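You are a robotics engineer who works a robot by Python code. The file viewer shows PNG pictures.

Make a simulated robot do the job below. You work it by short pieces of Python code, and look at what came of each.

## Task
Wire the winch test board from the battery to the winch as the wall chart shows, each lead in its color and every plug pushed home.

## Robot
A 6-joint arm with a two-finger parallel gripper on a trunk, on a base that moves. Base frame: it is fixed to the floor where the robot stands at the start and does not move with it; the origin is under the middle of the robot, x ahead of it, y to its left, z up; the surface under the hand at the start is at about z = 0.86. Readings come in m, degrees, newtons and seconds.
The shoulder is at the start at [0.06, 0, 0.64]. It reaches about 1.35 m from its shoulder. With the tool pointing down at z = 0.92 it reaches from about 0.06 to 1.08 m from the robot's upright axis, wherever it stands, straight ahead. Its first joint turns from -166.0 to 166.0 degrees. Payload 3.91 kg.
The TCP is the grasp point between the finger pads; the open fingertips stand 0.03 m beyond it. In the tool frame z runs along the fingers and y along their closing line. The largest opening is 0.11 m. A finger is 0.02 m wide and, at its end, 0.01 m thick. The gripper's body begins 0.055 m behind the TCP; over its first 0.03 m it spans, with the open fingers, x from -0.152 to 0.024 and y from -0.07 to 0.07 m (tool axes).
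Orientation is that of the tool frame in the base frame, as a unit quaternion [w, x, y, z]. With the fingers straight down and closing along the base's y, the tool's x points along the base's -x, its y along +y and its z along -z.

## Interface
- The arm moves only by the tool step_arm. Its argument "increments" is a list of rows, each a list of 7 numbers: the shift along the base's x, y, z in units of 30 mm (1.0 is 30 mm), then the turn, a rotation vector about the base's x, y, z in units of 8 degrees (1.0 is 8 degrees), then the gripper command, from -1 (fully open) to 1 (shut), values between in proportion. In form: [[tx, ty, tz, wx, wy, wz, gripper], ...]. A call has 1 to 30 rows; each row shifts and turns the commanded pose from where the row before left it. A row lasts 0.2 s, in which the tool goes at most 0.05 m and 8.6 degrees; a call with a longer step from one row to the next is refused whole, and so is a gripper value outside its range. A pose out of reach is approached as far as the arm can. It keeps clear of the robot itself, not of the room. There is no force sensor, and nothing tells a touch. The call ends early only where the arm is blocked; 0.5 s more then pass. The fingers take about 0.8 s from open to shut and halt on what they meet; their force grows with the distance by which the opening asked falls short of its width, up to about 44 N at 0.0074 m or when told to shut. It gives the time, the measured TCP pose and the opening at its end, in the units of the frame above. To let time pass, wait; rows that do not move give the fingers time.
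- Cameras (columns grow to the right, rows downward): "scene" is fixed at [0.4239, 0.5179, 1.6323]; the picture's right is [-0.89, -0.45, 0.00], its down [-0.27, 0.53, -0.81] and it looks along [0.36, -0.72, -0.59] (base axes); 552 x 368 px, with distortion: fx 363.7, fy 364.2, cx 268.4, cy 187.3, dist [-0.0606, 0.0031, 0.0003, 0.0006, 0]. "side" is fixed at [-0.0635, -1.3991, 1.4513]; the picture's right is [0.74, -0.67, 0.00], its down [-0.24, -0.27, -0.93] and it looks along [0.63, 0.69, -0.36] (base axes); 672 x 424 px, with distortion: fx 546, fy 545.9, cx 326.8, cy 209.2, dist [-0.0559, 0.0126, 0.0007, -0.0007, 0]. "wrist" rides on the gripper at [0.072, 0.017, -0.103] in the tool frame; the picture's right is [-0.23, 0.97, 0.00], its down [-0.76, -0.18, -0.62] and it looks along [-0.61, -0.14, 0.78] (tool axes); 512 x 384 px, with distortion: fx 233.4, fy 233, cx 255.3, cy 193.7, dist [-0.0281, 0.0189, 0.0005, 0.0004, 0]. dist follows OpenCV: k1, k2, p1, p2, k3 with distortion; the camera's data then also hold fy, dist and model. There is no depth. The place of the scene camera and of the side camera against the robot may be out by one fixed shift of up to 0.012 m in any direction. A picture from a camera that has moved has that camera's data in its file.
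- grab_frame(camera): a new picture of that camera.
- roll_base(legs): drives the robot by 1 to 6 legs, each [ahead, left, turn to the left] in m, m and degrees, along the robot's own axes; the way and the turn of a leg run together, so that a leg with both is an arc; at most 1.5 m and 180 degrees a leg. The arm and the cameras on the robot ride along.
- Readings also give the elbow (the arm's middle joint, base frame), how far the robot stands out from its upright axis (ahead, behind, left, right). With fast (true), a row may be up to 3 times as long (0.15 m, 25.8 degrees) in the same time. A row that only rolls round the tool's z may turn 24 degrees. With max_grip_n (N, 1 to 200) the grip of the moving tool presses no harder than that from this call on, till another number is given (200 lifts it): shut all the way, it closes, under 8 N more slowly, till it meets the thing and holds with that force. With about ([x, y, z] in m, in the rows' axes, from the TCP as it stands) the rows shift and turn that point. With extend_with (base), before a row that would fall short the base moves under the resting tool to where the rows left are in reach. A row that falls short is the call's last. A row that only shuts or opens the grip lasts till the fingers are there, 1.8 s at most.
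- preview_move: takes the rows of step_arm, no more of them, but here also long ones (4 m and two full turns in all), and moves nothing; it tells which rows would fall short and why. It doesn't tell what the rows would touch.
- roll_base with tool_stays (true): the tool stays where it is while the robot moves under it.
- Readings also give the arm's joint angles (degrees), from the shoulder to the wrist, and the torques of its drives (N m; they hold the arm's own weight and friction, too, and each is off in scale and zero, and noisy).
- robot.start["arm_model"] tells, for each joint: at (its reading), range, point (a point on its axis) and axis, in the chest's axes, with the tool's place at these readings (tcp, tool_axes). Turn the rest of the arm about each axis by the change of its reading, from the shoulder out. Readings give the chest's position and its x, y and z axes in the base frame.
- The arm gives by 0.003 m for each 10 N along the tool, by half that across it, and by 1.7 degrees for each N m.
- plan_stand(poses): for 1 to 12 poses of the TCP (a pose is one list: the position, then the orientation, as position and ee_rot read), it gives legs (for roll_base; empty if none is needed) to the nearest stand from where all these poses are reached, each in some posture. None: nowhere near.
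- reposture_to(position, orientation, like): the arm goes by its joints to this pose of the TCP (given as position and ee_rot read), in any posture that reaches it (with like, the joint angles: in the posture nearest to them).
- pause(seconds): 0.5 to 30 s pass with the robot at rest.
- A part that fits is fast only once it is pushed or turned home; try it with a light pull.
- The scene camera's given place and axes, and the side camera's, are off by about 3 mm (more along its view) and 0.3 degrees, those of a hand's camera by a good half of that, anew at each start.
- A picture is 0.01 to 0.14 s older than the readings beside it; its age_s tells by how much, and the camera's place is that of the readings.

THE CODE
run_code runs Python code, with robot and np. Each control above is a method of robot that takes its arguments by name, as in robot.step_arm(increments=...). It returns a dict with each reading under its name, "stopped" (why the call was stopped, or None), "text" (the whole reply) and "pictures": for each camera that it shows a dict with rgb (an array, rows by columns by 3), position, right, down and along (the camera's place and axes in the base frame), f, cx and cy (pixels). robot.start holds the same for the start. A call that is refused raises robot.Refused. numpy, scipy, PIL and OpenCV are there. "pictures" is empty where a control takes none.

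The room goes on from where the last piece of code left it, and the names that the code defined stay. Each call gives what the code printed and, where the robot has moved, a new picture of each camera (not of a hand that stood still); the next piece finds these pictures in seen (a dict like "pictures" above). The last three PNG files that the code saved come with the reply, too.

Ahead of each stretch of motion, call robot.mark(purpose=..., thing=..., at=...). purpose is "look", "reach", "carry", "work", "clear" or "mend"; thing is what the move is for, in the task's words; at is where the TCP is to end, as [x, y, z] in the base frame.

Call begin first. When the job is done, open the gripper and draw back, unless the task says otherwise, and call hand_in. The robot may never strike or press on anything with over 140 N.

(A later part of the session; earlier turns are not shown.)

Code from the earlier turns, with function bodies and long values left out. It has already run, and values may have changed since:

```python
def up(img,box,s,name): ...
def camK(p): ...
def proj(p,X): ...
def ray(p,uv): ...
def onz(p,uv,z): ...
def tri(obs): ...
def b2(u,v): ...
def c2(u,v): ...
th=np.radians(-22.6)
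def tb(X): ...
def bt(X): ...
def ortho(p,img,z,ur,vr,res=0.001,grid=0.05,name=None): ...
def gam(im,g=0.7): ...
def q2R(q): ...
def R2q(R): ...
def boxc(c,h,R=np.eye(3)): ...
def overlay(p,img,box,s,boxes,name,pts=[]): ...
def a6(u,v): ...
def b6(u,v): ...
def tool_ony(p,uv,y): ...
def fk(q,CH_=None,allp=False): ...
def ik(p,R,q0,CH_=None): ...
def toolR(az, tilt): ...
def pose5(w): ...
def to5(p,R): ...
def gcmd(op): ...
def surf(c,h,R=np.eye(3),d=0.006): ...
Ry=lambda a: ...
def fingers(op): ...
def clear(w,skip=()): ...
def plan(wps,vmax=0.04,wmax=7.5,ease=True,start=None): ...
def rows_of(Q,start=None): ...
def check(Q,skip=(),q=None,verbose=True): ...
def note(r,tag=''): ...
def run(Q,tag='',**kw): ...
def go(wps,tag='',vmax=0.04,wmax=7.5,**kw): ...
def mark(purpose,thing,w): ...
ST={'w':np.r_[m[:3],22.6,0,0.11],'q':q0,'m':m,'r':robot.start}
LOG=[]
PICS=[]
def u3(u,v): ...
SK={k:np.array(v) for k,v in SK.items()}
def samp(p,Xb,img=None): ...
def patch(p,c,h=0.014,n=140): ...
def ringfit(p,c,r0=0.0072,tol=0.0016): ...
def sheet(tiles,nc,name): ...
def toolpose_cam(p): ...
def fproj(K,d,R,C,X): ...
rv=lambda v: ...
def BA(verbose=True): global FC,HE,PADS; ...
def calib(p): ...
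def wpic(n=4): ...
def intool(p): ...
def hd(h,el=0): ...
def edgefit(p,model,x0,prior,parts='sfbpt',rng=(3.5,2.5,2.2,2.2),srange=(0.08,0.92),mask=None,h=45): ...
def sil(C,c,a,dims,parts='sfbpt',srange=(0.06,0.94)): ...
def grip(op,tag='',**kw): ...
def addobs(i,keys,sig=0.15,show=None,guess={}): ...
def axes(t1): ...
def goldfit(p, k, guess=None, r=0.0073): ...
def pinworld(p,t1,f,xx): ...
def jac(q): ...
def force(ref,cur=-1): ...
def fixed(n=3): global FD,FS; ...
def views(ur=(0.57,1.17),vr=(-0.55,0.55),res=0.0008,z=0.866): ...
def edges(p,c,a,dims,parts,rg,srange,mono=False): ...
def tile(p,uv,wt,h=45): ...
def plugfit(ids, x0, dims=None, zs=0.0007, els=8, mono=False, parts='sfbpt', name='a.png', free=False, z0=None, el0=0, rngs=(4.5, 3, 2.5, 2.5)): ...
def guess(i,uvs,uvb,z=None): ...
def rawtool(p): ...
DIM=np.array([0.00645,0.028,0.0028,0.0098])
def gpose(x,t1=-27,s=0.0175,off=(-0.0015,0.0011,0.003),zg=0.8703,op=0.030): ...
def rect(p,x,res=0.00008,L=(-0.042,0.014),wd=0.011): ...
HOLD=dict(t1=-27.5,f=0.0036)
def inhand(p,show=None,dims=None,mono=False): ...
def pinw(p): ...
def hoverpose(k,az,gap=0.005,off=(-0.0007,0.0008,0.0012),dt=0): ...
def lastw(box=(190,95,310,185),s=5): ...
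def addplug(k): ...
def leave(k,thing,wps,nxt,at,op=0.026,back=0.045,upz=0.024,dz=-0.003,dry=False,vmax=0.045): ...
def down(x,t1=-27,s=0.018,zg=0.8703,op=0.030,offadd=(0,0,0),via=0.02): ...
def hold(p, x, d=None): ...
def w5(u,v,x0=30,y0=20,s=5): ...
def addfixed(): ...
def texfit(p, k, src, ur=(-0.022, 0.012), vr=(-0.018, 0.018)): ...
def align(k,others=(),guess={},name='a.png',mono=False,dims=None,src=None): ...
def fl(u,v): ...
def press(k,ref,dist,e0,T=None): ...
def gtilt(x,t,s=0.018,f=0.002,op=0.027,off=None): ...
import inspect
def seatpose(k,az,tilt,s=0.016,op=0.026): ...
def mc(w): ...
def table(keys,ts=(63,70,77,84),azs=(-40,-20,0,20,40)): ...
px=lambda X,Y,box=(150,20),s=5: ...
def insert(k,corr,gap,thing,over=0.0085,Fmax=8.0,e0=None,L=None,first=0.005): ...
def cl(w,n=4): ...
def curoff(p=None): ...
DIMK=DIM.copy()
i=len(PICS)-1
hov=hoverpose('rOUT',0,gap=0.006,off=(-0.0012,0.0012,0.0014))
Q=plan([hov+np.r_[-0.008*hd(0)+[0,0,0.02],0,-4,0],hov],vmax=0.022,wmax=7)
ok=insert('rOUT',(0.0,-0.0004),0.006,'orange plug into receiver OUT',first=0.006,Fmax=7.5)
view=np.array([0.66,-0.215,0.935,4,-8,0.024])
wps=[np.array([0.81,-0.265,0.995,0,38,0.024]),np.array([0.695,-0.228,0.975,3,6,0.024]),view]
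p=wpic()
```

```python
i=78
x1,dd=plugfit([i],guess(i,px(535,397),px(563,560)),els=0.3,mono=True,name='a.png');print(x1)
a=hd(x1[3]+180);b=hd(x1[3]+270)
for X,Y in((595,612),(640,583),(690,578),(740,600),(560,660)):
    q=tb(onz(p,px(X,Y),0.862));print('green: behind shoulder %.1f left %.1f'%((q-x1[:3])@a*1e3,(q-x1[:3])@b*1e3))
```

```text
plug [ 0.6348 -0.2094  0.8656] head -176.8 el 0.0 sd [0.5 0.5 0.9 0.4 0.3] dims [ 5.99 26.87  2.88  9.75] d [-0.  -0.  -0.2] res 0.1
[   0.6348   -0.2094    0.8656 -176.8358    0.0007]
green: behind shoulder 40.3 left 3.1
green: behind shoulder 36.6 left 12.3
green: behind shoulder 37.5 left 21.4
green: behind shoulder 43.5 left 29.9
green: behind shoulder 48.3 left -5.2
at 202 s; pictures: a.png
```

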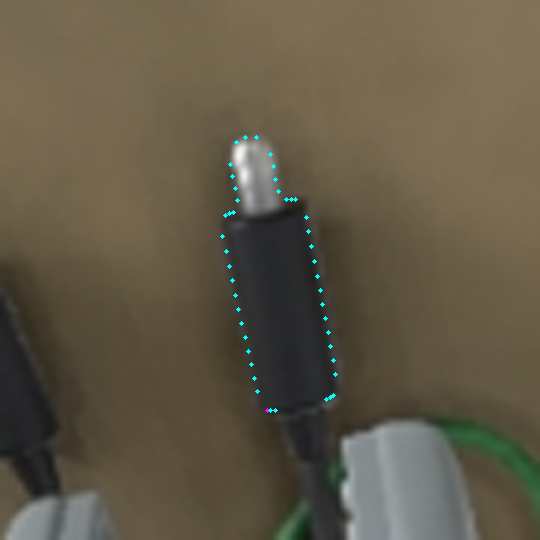

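```python
p=down(x1,t1=-27,s=0.0175,op=0.026,zg=0.8706);j=len(PICS)-1
x,dd=plugfit([78,j],x1,els=0.3,mono=True);hold(p,x,dd[1]*[1,1,0])
```

```text
grasp cmd [  0.6536  -0.2103   0.8688   3.1642 -27.       0.026 ]
5 rows; clearance [((-0.0002, 4), ('fing', 'table')), ((0.02, 4), ('brk', 'table')), ((0.0627, 4), ('brk', 'recv')), ((0.0653, 4), ('brk', 'board')), ((0.1438, 0), ('body', 'table'))] 
  q end [ 40.  16.   0.  92.  -9.  97. -20.] max dq [1. 2. 0. 0. 2. 4. 1.]
[124 at] t=204.0 meas [ 0.6524 -0.2102  0.8698] [  3.1 -27.2  -0.1] err mm [-1.2  0.1  0.9] op 0.0256 stop None tq [0.28, -38.57, -0.6, -22.0, 0.17, 0.43, 0.47]
pic 79
   cam-cmd [-1.   0.4  1.7] [-0.01 -0.25 -0.08]
plug [ 0.6341 -0.2096  0.866 ] head -176.7 el -0.0 sd [0.8 0.4 0.7 0.3 0.3] dims [ 6.07 27.19  2.91  9.78] d [ 0.7  0.2 -0.5 -0.7 -0.2  0.6] res 0.09
hold t1 -27.3 f 4.5 s 19.2 y 1.1 yaw -0.1
at 204 s; pictures: scene, wrist, side, a.png
```

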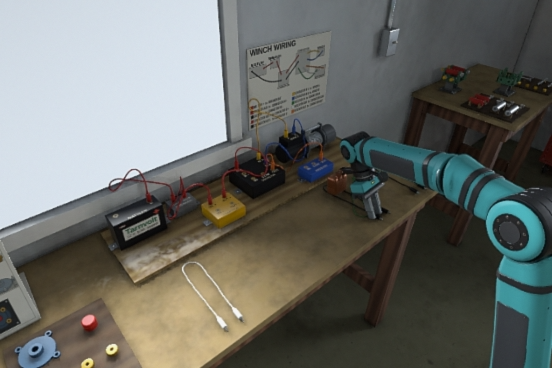

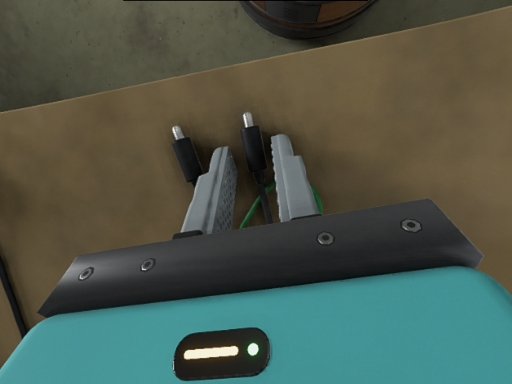

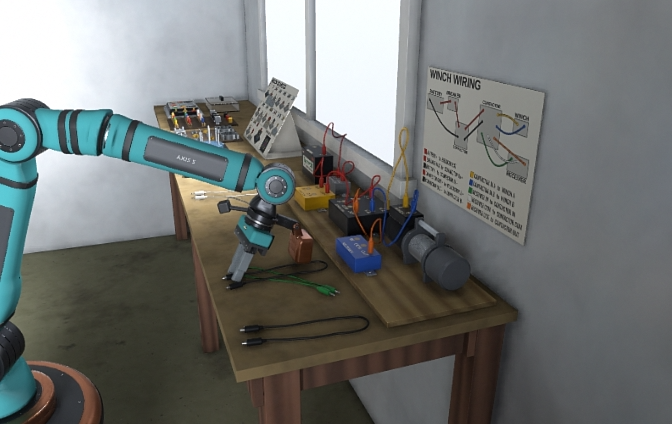

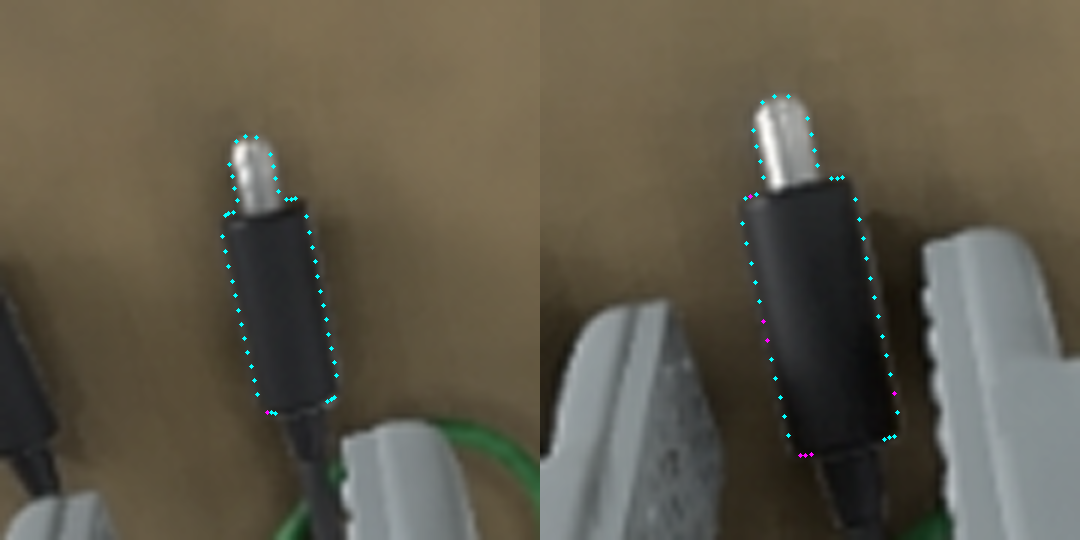

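```python
grip(0,'close');HOLD['t1']=-27.2
w=ST['w'].copy()
Q=plan([w+[0.002,0.002,0.04,0,3,0],np.array([0.69,-0.17,1.04,8,-12,0]),np.array([0.78,-0.03,1.14,16,12,0])],vmax=0.042);check(Q)
mark('carry','black lead plug to connector OUT-',seatpose('OUT-',24,63));run(Q,'arc')
views((0.58,1.02),(-0.45,0.15),0.0006)
```

```text
[125 close] t=204.5 meas [ 0.6548 -0.2093  0.8704] [  3.2 -27.3  -0.1] err mm [1.2 1.  1.6] op 0.0115 stop None tq [0.87, -38.75, -1.43, -21.92, 0.12, 0.4, 0.43]
11 rows; clearance [((0.0178, 0), ('fing', 'table')), ((0.0412, 0), ('brk', 'table')), ((0.0721, 0), ('brk', 'recv')), ((0.0816, 0), ('brk', 'board')), ((0.1675, 3), ('brk', 'prOUT'))] 
  q end [ 28.  11.   0.  68.   4.  90. -21.] max dq [2. 1. 0. 3. 2. 3. 1.]
[126 arc] t=207.8 meas [ 0.7779 -0.0286  1.1403] [15.7 11.7  0. ] err mm [-2.1  1.4  0.3] op 0.0116 stop None tq [1.03, -33.66, -0.43, -22.55, 0.49, -0.47, 0.36]
at 208 s; pictures: scene, wrist, side, a.png, b.png
```

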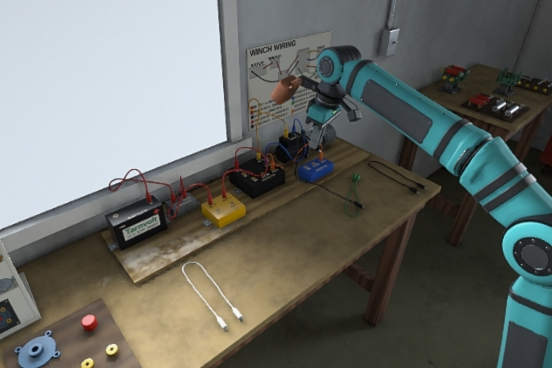

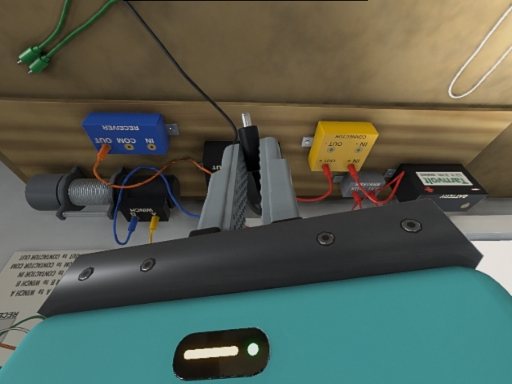

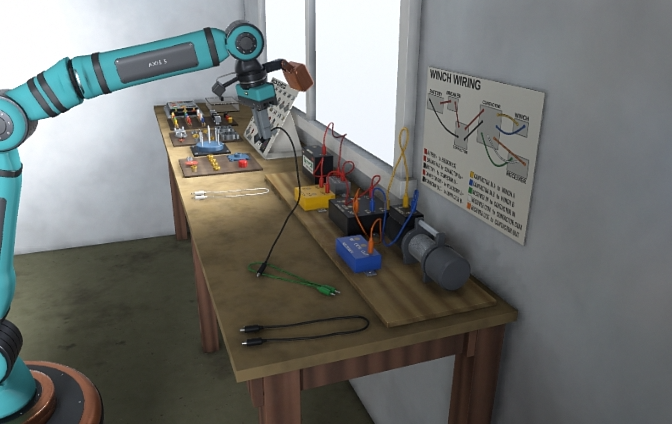

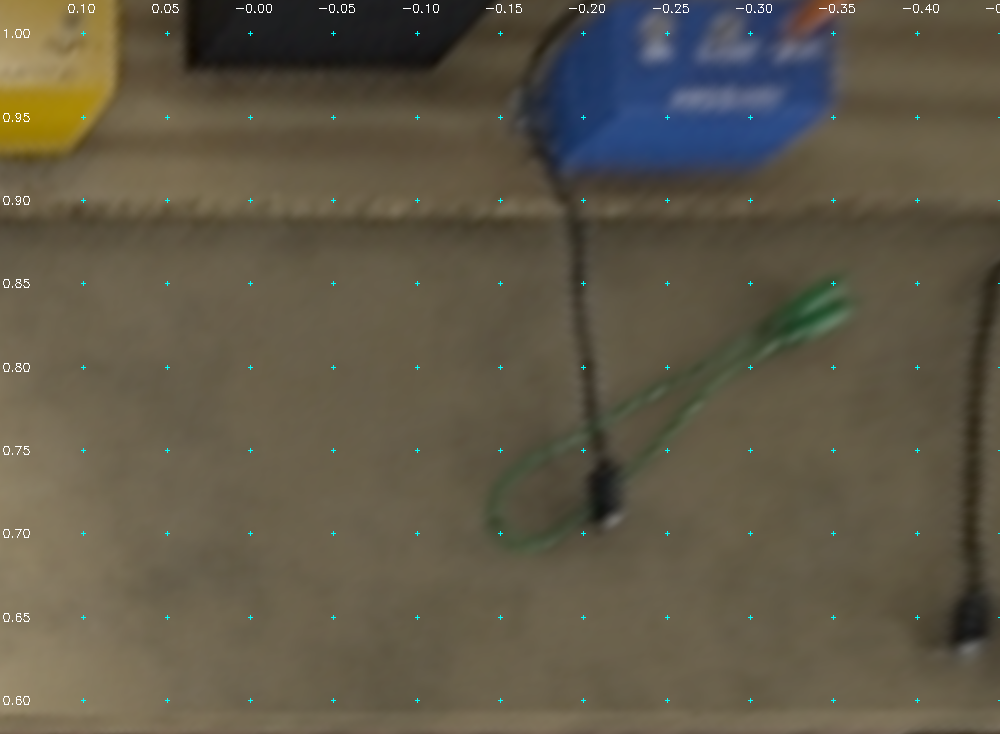

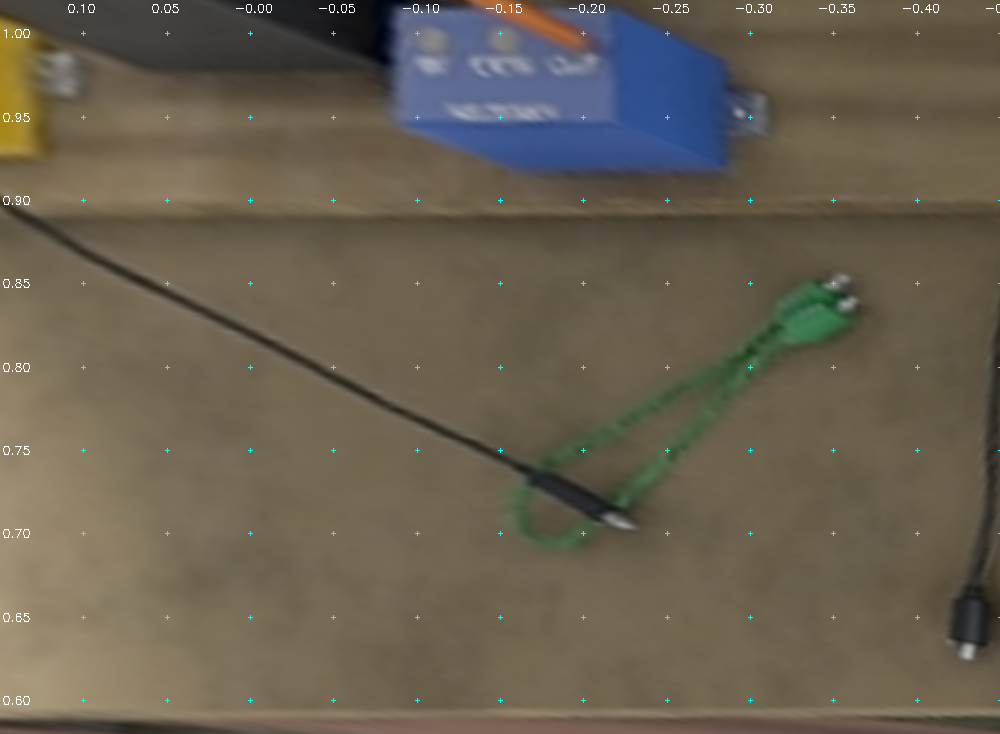

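```python
mid=np.array([0.898,0.108,0.995,24,44,0])
Q=plan([np.array([0.805,0.02,1.185,19,18,0]),np.array([0.84,0.085,1.17,22,26,0]),np.array([0.875,0.105,1.07,24,36,0]),mid],vmax=0.036);check(Q)
run(Q,'midOUT-');p=wpic();i=len(PICS)-1
inhand(p,mono=True)
overlay(p,gam(p['rgb']),(120,10,380,205),4.5,[],'a.png',[bt(SK[k]) for k in('OUT-','IN-')])
```

```text
11 rows; clearance [((0.078, 10), ('fing', 'conn')), ((0.0992, 10), ('fing', 'pOUT+')), ((0.1053, 10), ('fing', 'cont')), ((0.1125, 10), ('fing', 'board')), ((0.152, 8), ('fing', 'pIN+'))] 
  q end [ 21.  10.   0.  90.  24.  40. -35.] max dq [2. 1. 0. 5. 4. 8. 4.]
[127 midOUT-] t=210.7 meas [0.8967 0.1108 0.994 ] [23.8 43.9 -0. ] err mm [-1.3  2.8 -1. ] op 0.0116 stop None tq [0.54, -34.94, -0.82, -24.19, 0.76, -1.0, 0.52]
pic 80
   cam-cmd [-1.6  2.5 -0.9] [-0.07 -0.04  0.02]
in hand s 19.6 y -0.1
at 211 s; pictures: scene, wrist, side, a.png
```

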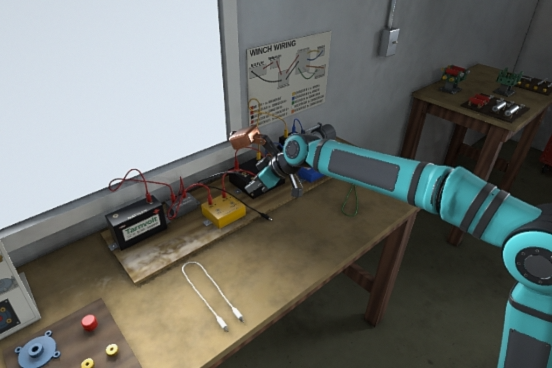

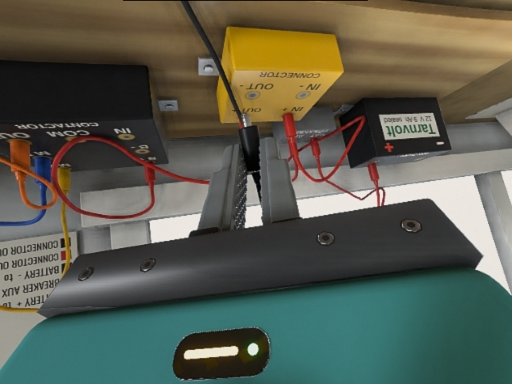

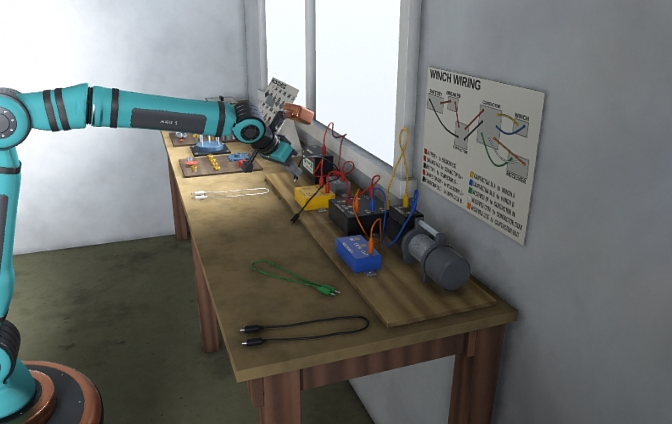

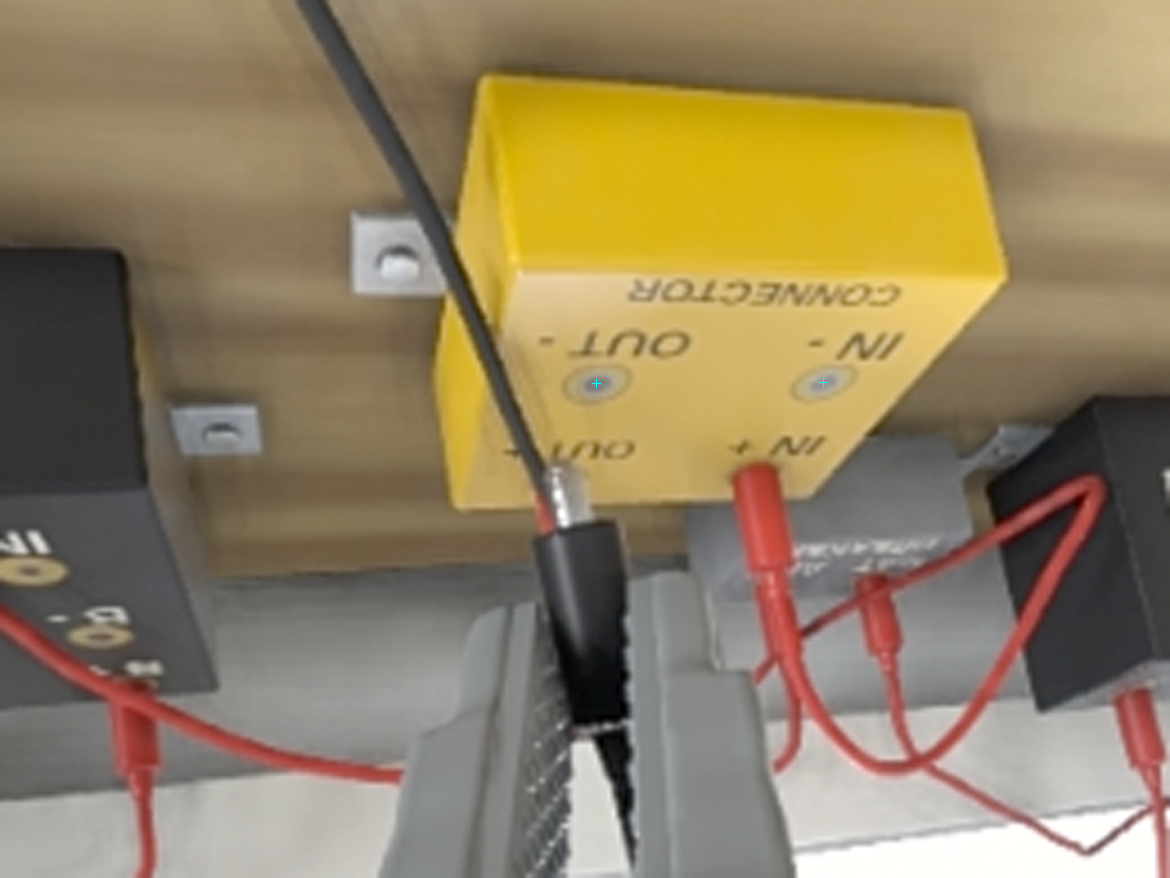

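```python
fixed()
up(gam(FS['rgb'],.7),(170,140,300,235),9,'a.png');up(gam(FD['rgb'],.7),(250,125,370,235),8,'b.png')
up(gam(PICS[80]['rgb'],.7),(160,0,340,240),4,'c.png')
```

```text
at 211 s; pictures: a.png, b.png, c.png
```

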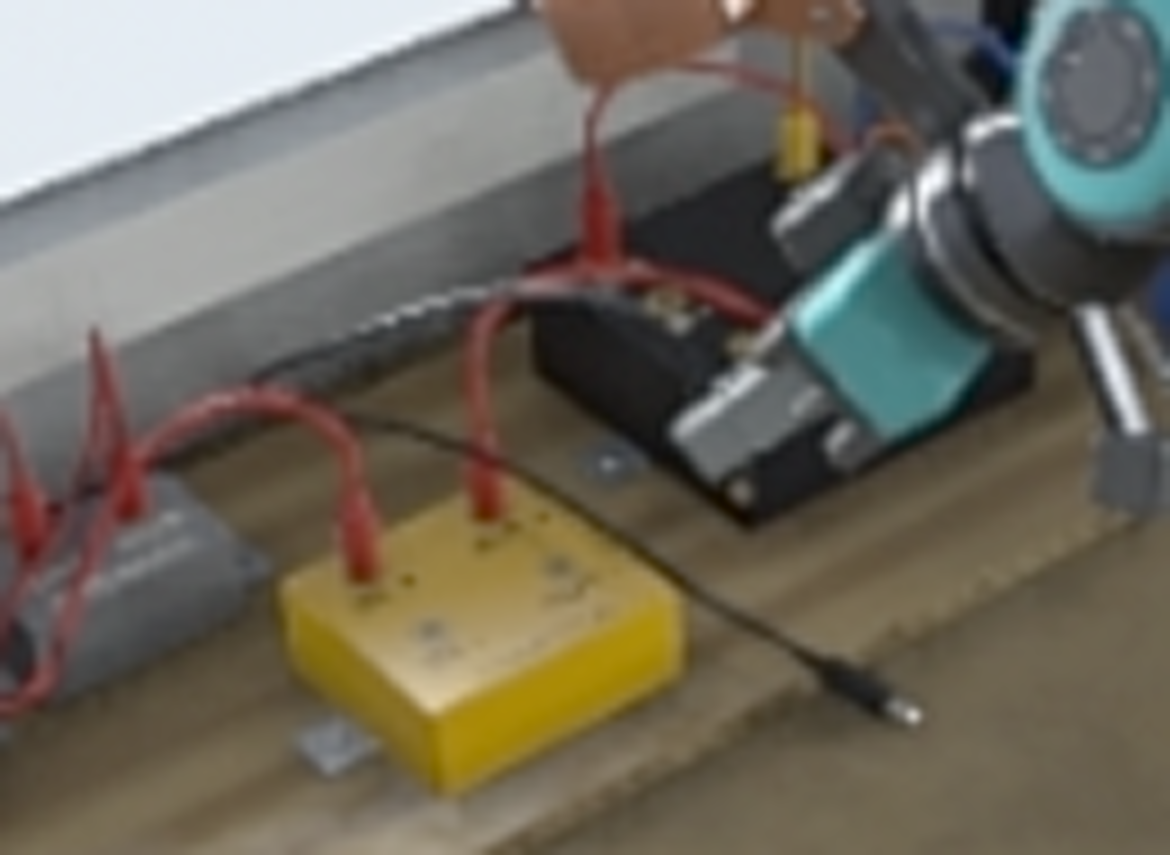

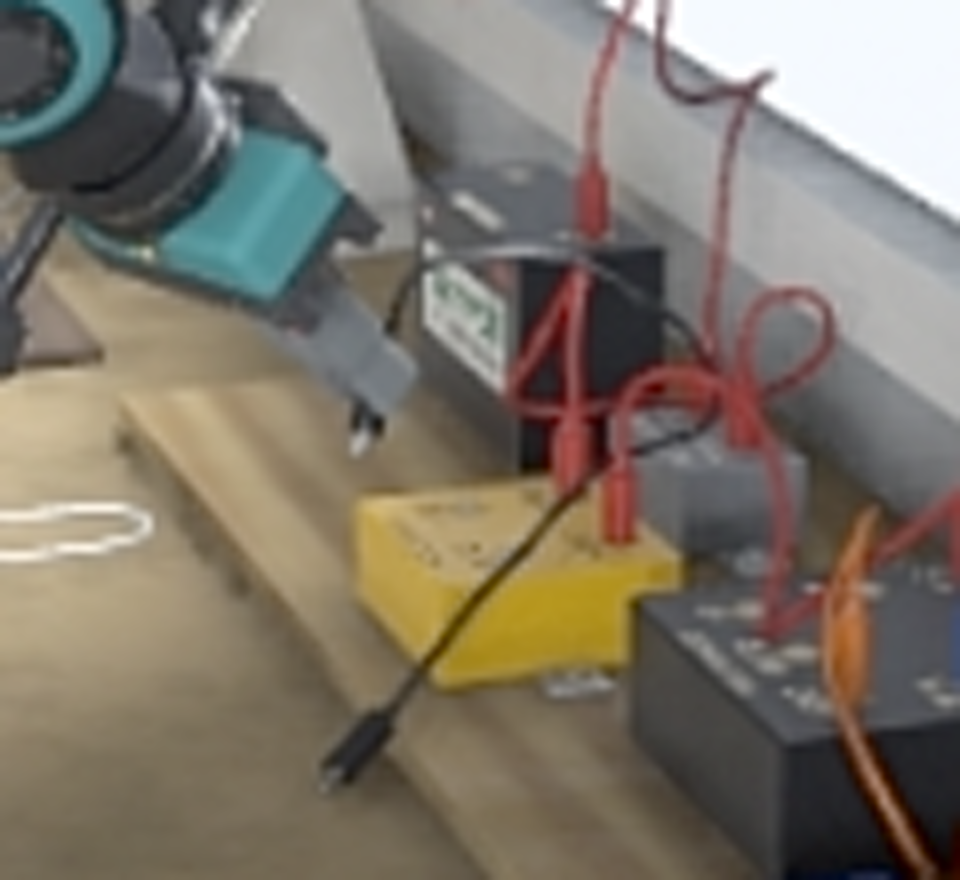

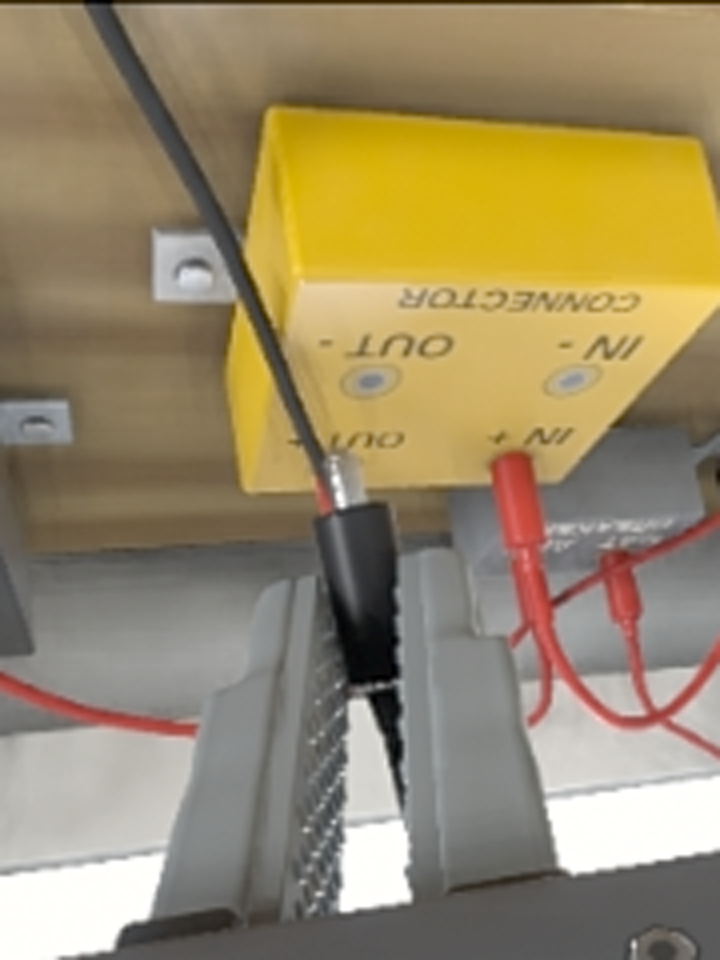

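```python
addobs(80,['OUT-','IN-']);BA(False)
hov=hoverpose('OUT-',24,gap=0.007,off=(-0.0012,0.0012,0.001));print(hov)
Q=plan([hov+np.r_[-0.012*hd(24)+0.004*hd(114)+[0,0,0.014],0,-4,0],hov],vmax=0.022,wmax=7);check(Q);run(Q,'hovOUT-');wpic();d=align('OUT-',['IN-'],src=80,mono=True)
```

```text
80 OUT- d mm [0.3 0.2 0. ] r 7.99 e 0.1
80 IN- d mm [0.2 0.1 0. ] r 7.94 e 0.14
[ 0.9545  0.1354  0.9474 24.     62.8     0.    ]
6 rows; clearance [((0.0232, 5), ('fing', 'conn')), ((0.0254, 5), ('fing', 'pOUT+')), ((0.049, 5), ('fing', 'pIN+')), ((0.059, 5), ('cam', 'table')), ((0.081, 3), ('fing', 'board'))] 
  q end [ 20.  14.   0.  97.  68.  21. -77.] max dq [ 0.  1.  0.  2. 12.  5. 12.]
[128 hovOUT-] t=212.3 meas [0.952  0.1387 0.9471] [24.1 62.7  0.2] err mm [-2.5  3.3 -0.3] op 0.0116 stop None tq [1.12, -38.14, -0.75, -23.79, 0.91, -0.26, 0.56]
pic 81
   cam-cmd [-2.5  2.8 -0.1] [ 0.06 -0.07  0.2 ]
in hand s 19.5 y 0.1
  texfit OUT- corr 0.76
OUT- [239.1 103.8] [0.6 1.1]
  texfit IN- corr 0.83
IN- [314.   92.2] [0.9 0.9]
socket [0.9574 0.1383 0.9121] tip-socket mm [-1.2  1.6  5.3] fwd -0.4 left 2.0 axis [-0.003  0.002 -1.   ]
at 212 s; pictures: scene, wrist, side, a.png
```

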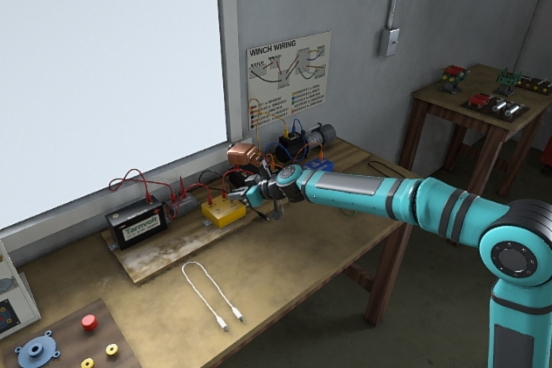

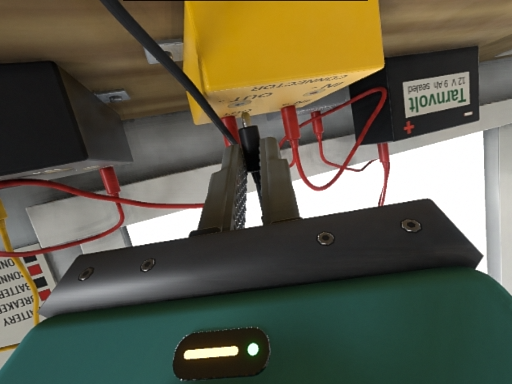

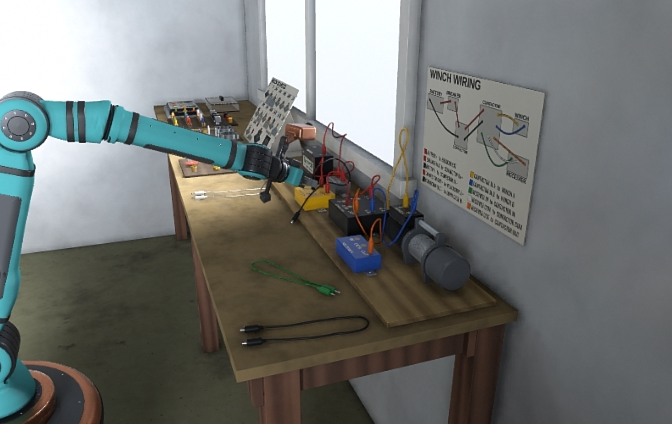

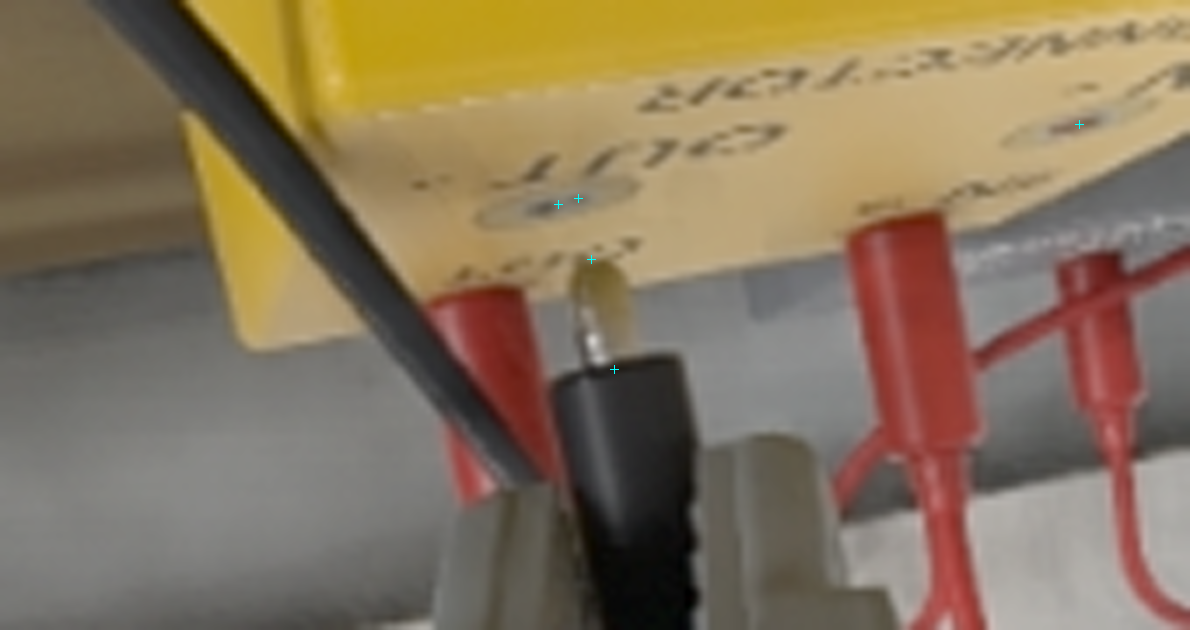

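```python
ok=insert('OUT-',(0.0002,-0.0010),0.0063,'black plug into connector OUT-',e0=0.0012);print(ok)
```

```text
[129 enter OUT-] t=213.2 meas [0.9542 0.1357 0.9391] [24.1 63.   0.2] err mm [-0.6  1.3  2.9] op 0.0116 stop None tq [2.16, -34.38, -0.77, -19.14, -0.24, -0.18, 0.78]
   F [3.5 1.8 5.4] dz 1.7 pin in by pose 2.4
[130 press OUT-] t=214.2 meas [0.9545 0.1362 0.9327] [24.2 63.8  0.1] err mm [-0.3  1.8  9.9] op 0.0116 stop None tq [0.66, -22.99, -1.25, -9.17, -1.3, 0.49, 0.94]
   F [ 5.6  0.3 18.7]
   shoulder gap by pose 1.1 mm
[131 pull OUT-] t=215.0 meas [0.9548 0.1353 0.9314] [24.2 62.2  0.1] err mm [ 0.1  0.9 -3.5] op 0.0116 stop None tq [1.16, -47.34, -1.0, -28.84, 1.12, -0.65, 0.6]
   F [ 4.   0.9 -8.8] rose -1.3 mm
True
at 215 s; pictures: scene, wrist, side, a.png
```

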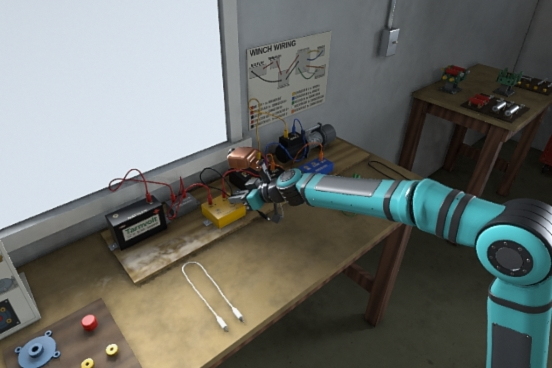

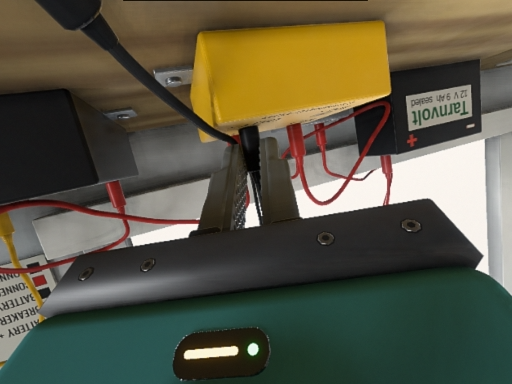

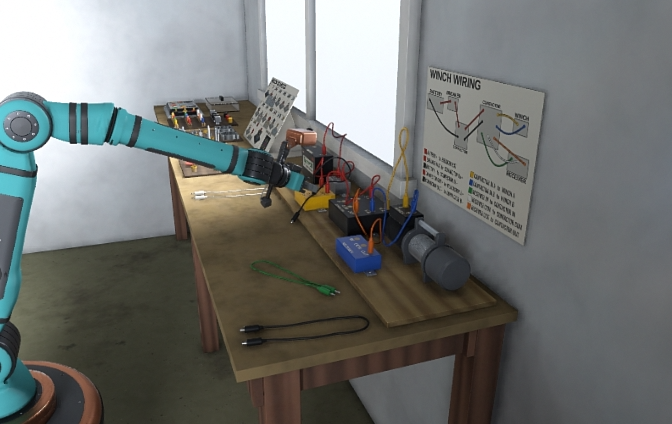

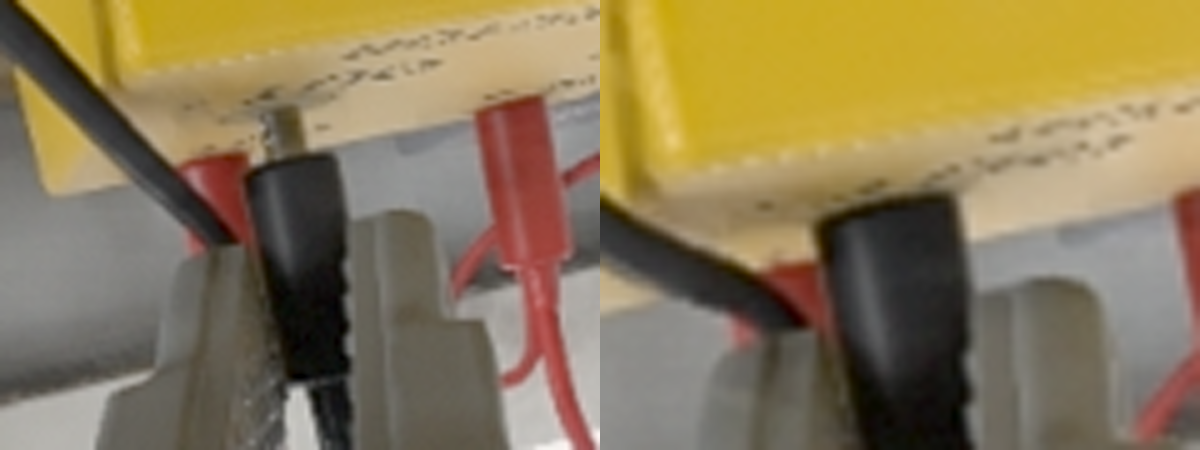

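```python
addplug('OUT-')
iS,iD=addfixed()
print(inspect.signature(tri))
def tri2(pairs):
    A=np.zeros((3,3));b=np.zeros(3)
    for p,uv in pairs:
        C=np.array(camK(p)[3]);d=onz(p,uv,0.8)-C;d/=np.linalg.norm(d);M=np.eye(3)-np.outer(d,d);A+=M;b+=M@C
    return tb(np.linalg.solve(A,b))
T=tri2([(PICS[iS],(271.7,219.3)),(PICS[iD],(290.1,223.5))]);B=tri2([(PICS[iS],(261.5,213.7)),(PICS[iD],(297,214.3))]);print(T,B)
a=(T-B)/np.linalg.norm(T-B);x0=np.r_[T-a*0.0098,np.degrees(np.arctan2(a[1],a[0])),np.degrees(np.arcsin(a[2]))];print(x0)
xt,dd=plugfit([iS,iD],x0,els=15,el0=x0[4],zs=0.003,z0=x0[2],mono=True,name='a.png');print(xt)
for t in(-8,0,6,12,18): print(t,cl(gtilt(xt,t,0.018,0.001,0.026,off=np.zeros(3)),5))
fixed();up(gam(FD['rgb'],.7),(250,125,370,235),8,'b.png')
```

```text
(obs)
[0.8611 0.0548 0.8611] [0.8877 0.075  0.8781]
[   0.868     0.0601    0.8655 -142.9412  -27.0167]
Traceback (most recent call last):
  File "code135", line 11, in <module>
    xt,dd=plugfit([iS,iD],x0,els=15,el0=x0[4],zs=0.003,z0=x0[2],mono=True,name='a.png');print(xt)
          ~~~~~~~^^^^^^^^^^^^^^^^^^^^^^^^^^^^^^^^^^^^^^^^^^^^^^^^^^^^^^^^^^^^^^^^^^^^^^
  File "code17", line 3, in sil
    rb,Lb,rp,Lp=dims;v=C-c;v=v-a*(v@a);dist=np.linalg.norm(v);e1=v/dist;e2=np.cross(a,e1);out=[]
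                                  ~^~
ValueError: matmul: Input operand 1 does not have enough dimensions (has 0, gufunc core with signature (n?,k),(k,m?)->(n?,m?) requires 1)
at 215 s; pictures: none, as the robot has not moved
```

```python
import traceback
try:
    xt,dd=plugfit([iS,iD],x0,els=15,el0=float(x0[4]),mono=True,name='a.png');print(xt)
except Exception: traceback.print_exc()
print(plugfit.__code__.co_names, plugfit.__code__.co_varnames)
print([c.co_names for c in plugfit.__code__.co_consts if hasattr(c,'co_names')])
print(hd(10,5), type(hd), type(edges), type(sil))
```

```text
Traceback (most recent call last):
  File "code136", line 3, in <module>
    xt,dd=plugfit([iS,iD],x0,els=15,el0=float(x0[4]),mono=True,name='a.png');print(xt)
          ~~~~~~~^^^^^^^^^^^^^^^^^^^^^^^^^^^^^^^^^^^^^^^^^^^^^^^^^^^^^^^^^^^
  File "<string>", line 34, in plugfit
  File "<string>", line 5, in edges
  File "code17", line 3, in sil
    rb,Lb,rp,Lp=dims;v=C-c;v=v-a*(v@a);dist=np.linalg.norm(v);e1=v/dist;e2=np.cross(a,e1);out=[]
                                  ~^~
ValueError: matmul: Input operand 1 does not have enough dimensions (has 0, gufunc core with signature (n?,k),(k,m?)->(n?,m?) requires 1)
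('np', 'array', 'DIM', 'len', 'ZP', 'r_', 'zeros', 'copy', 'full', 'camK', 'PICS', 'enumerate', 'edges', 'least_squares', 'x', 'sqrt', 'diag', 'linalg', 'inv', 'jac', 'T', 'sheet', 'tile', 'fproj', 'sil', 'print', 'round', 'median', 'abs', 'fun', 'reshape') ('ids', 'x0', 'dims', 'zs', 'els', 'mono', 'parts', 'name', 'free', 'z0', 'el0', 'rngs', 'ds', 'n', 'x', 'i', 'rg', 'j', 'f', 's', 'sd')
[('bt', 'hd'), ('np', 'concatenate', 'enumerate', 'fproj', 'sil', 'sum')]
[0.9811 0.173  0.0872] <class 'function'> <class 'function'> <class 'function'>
at 215 s; pictures: none, as the robot has not moved
```

```python
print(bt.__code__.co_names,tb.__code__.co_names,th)
import dis
dis.dis(tb);dis.dis(bt)
def gl(f):
    s=set()
    def rec(c):
        for ins in dis.get_instructions(c):
            if ins.opname=='LOAD_GLOBAL': s.add(ins.argval)
        for k in c.co_consts:
            if hasattr(k,'co_names'): rec(k)
    rec(f.__code__);return s
used={}
for k,v in list(globals().items()):
    if type(v).__name__=='function' and v.__globals__ is globals():
        for n in gl(v):
            if n in globals() and not callable(globals()[n]) and type(globals()[n]).__name__!='module': used.setdefault(n,[]).append(k)
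for n,v in used.items(): print(n,np.shape(globals()[n]) if not isinstance(globals()[n],(dict,list)) else type(globals()[n]).__name__,v)
```

```text
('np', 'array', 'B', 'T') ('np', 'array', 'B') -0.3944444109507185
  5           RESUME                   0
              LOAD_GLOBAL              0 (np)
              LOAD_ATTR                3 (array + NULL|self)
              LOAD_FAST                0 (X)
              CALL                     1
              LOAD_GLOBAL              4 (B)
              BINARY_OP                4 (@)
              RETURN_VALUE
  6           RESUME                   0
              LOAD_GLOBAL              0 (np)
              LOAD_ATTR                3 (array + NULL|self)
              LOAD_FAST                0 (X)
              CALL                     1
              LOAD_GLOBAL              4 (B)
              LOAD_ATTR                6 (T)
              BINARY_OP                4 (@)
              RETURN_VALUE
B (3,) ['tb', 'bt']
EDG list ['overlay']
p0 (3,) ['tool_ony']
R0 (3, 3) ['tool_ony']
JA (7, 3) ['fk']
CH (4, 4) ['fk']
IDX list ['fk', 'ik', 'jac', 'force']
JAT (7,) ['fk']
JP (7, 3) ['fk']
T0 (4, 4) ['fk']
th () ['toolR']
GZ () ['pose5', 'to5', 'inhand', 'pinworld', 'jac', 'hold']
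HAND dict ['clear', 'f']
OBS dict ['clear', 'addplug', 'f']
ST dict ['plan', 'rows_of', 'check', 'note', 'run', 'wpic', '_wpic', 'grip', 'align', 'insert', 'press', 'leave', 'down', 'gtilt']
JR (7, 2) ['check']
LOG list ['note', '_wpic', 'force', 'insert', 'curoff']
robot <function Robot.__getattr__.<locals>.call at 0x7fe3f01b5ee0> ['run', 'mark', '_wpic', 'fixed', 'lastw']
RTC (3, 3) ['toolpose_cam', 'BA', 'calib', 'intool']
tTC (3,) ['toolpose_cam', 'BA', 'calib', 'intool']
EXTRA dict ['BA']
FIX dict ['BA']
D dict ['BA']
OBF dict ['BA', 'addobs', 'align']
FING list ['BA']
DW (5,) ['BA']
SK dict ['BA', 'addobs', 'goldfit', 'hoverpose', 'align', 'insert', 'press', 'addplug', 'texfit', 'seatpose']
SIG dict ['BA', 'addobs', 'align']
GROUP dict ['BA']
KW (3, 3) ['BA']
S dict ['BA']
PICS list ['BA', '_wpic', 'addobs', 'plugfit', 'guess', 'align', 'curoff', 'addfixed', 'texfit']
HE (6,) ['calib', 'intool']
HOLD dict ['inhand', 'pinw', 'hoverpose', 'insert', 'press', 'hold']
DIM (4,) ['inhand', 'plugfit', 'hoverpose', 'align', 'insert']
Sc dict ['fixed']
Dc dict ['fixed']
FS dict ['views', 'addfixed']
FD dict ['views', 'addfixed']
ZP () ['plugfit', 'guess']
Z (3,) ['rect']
at 215 s; pictures: none, as the robot has not moved
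```

```python
B=np.array([[np.cos(th),-np.sin(th),0],[np.sin(th),np.cos(th),0],[0,0,1]])
r=LOG[-1]['r'];print([k for k in r.keys()])
print(to5(np.array(r['position']),q2R(r['ee_rot'])),ST['m'])
xt,dd=plugfit([iS,iD],x0,els=15,el0=float(x0[4]),zs=0.002,mono=True,name='a.png');print(xt)
for t in(-8,0,6,12,18): print(t,cl(gtilt(xt,t,0.018,0.001,0.026,off=np.zeros(3)),5))
fixed();up(gam(FD['rgb'],.7),(250,125,370,235),8,'b.png')
```

```text
['stopped', 'text', 'time_s', 'position', 'ee_rot', 'opening', 'joint angles', 'joint torques', 'elbow', "joints allow a turn about the tool's z of", 'robot x, y, heading', 'stands out', 'chest position', 'chest axes']
[ 0.9548  0.1353  0.9314 24.1535 62.1653  0.1344] [ 0.9548  0.1353  0.9314 24.1535 62.1653  0.1344]
plug [0.8679 0.0617 0.8643] head -146.6 el -25.4 sd [0.5 0.6 0.6 1.3 1.2] dims [ 6.39 27.9   2.94  9.71] d [-0.2  0.  -0.2  0.2 -0.   0.1] res 0.11
[   0.8679    0.0617    0.8643 -146.5801  -25.4485]
-8 [(-5, 'fing', 'board'), (-3, 'brk', 'pOUT+'), (1, 'brk', 'pOUT-'), (7, 'fing', 'table'), (9, 'brk', 'pIN+')]
0 [(-4, 'fing', 'board'), (3, 'brk', 'pOUT+'), (8, 'fing', 'table'), (9, 'brk', 'pOUT-'), (27, 'brk', 'pIN+')]
6 [(-3, 'fing', 'board'), (7, 'fing', 'table'), (17, 'brk', 'pOUT+'), (18, 'brk', 'pOUT-'), (40, 'brk', 'pIN+')]
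12 [(-3, 'fing', 'board'), (6, 'fing', 'table'), (28, 'brk', 'pOUT-'), (33, 'brk', 'pOUT+'), (50, 'fing', 'conn')]
18 [(-3, 'fing', 'board'), (5, 'fing', 'table'), (38, 'brk', 'pOUT-'), (48, 'brk', 'pOUT+'), (50, 'fing', 'conn')]
at 215 s; pictures: a.png, b.png
```

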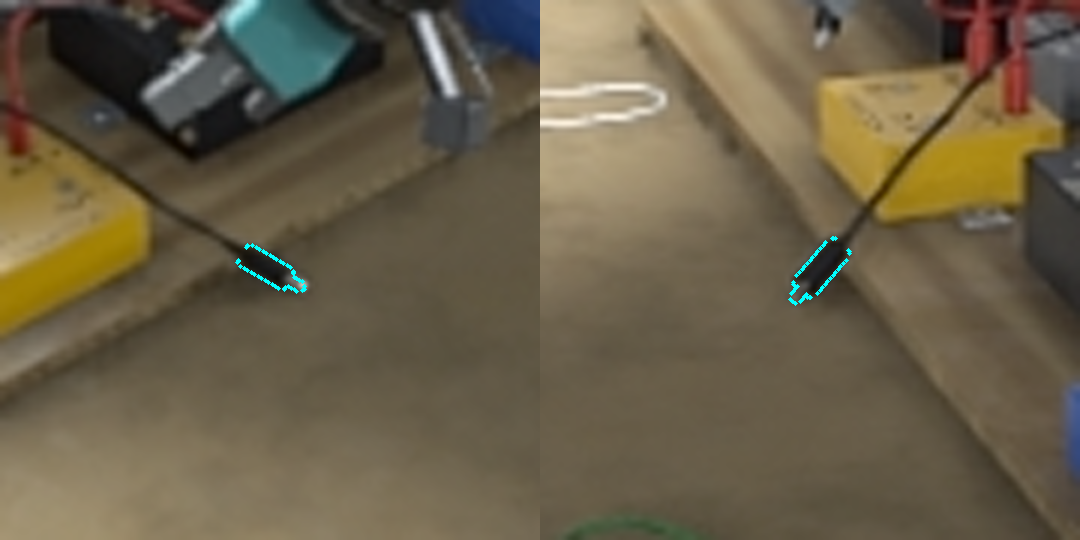

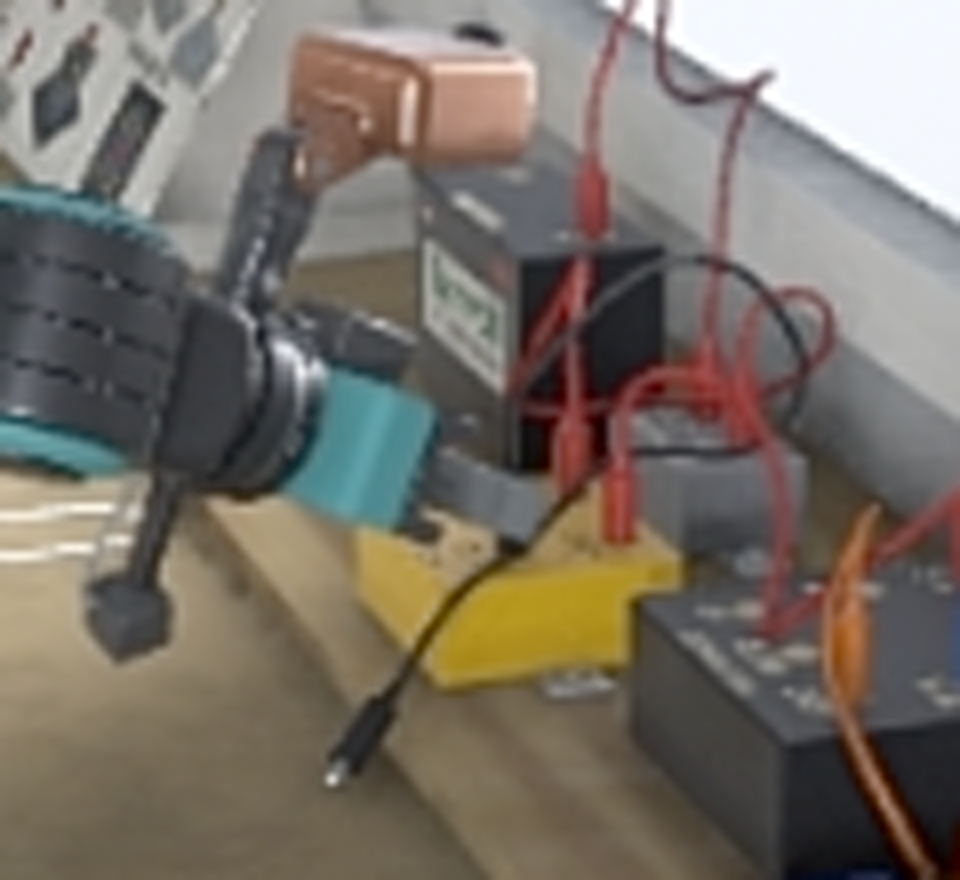

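```python
view=np.array([0.872,0.064,0.94,33,14,0.024])
wps=[np.array([0.888,0.085,0.975,29,36,0.024]),view]
leave('OUT-','black plug in connector OUT-',wps,'black lead tail plug',np.array([0.88,0.07,0.8785,33,8,0.022]),op=0.022,dz=-0.003,upz=0.028,back=0.04,vmax=0.04)
p=wpic();up(gam(p['rgb'],0.7),(150,10,370,175),5,'a.png')
```

```text
10 rows; clearance [((0.0043, 0), ('fing', 'pOUT-')), ((0.0172, 0), ('fing', 'conn')), ((0.0378, 0), ('fing', 'pOUT+')), ((0.0537, 0), ('cam', 'table')), ((0.0628, 9), ('fing', 'board'))] 
  q end [ 22.  17.   0.  80.   8.  70. -34.] max dq [ 1.  2.  0.  3. 17.  7. 15.]
[132 open] t=215.8 meas [0.953  0.1357 0.9341] [24.1 62.7  0.2] err mm [-1.7  1.3  2.2] op 0.022 stop None tq [0.08, -37.65, -0.74, -23.9, 0.79, -0.41, 0.49]
[133 view] t=218.5 meas [0.8695 0.0634 0.9411] [32.6 14.1 -0.1] err mm [-2.5 -0.6  1.1] op 0.0243 stop None tq [0.89, -40.65, -1.41, -23.81, 0.52, -0.55, 0.42]
pic 84
   cam-cmd [-2.5 -0.1  1.6] [-0.37  0.07 -0.09]
at 218 s; pictures: scene, wrist, side, a.png
```

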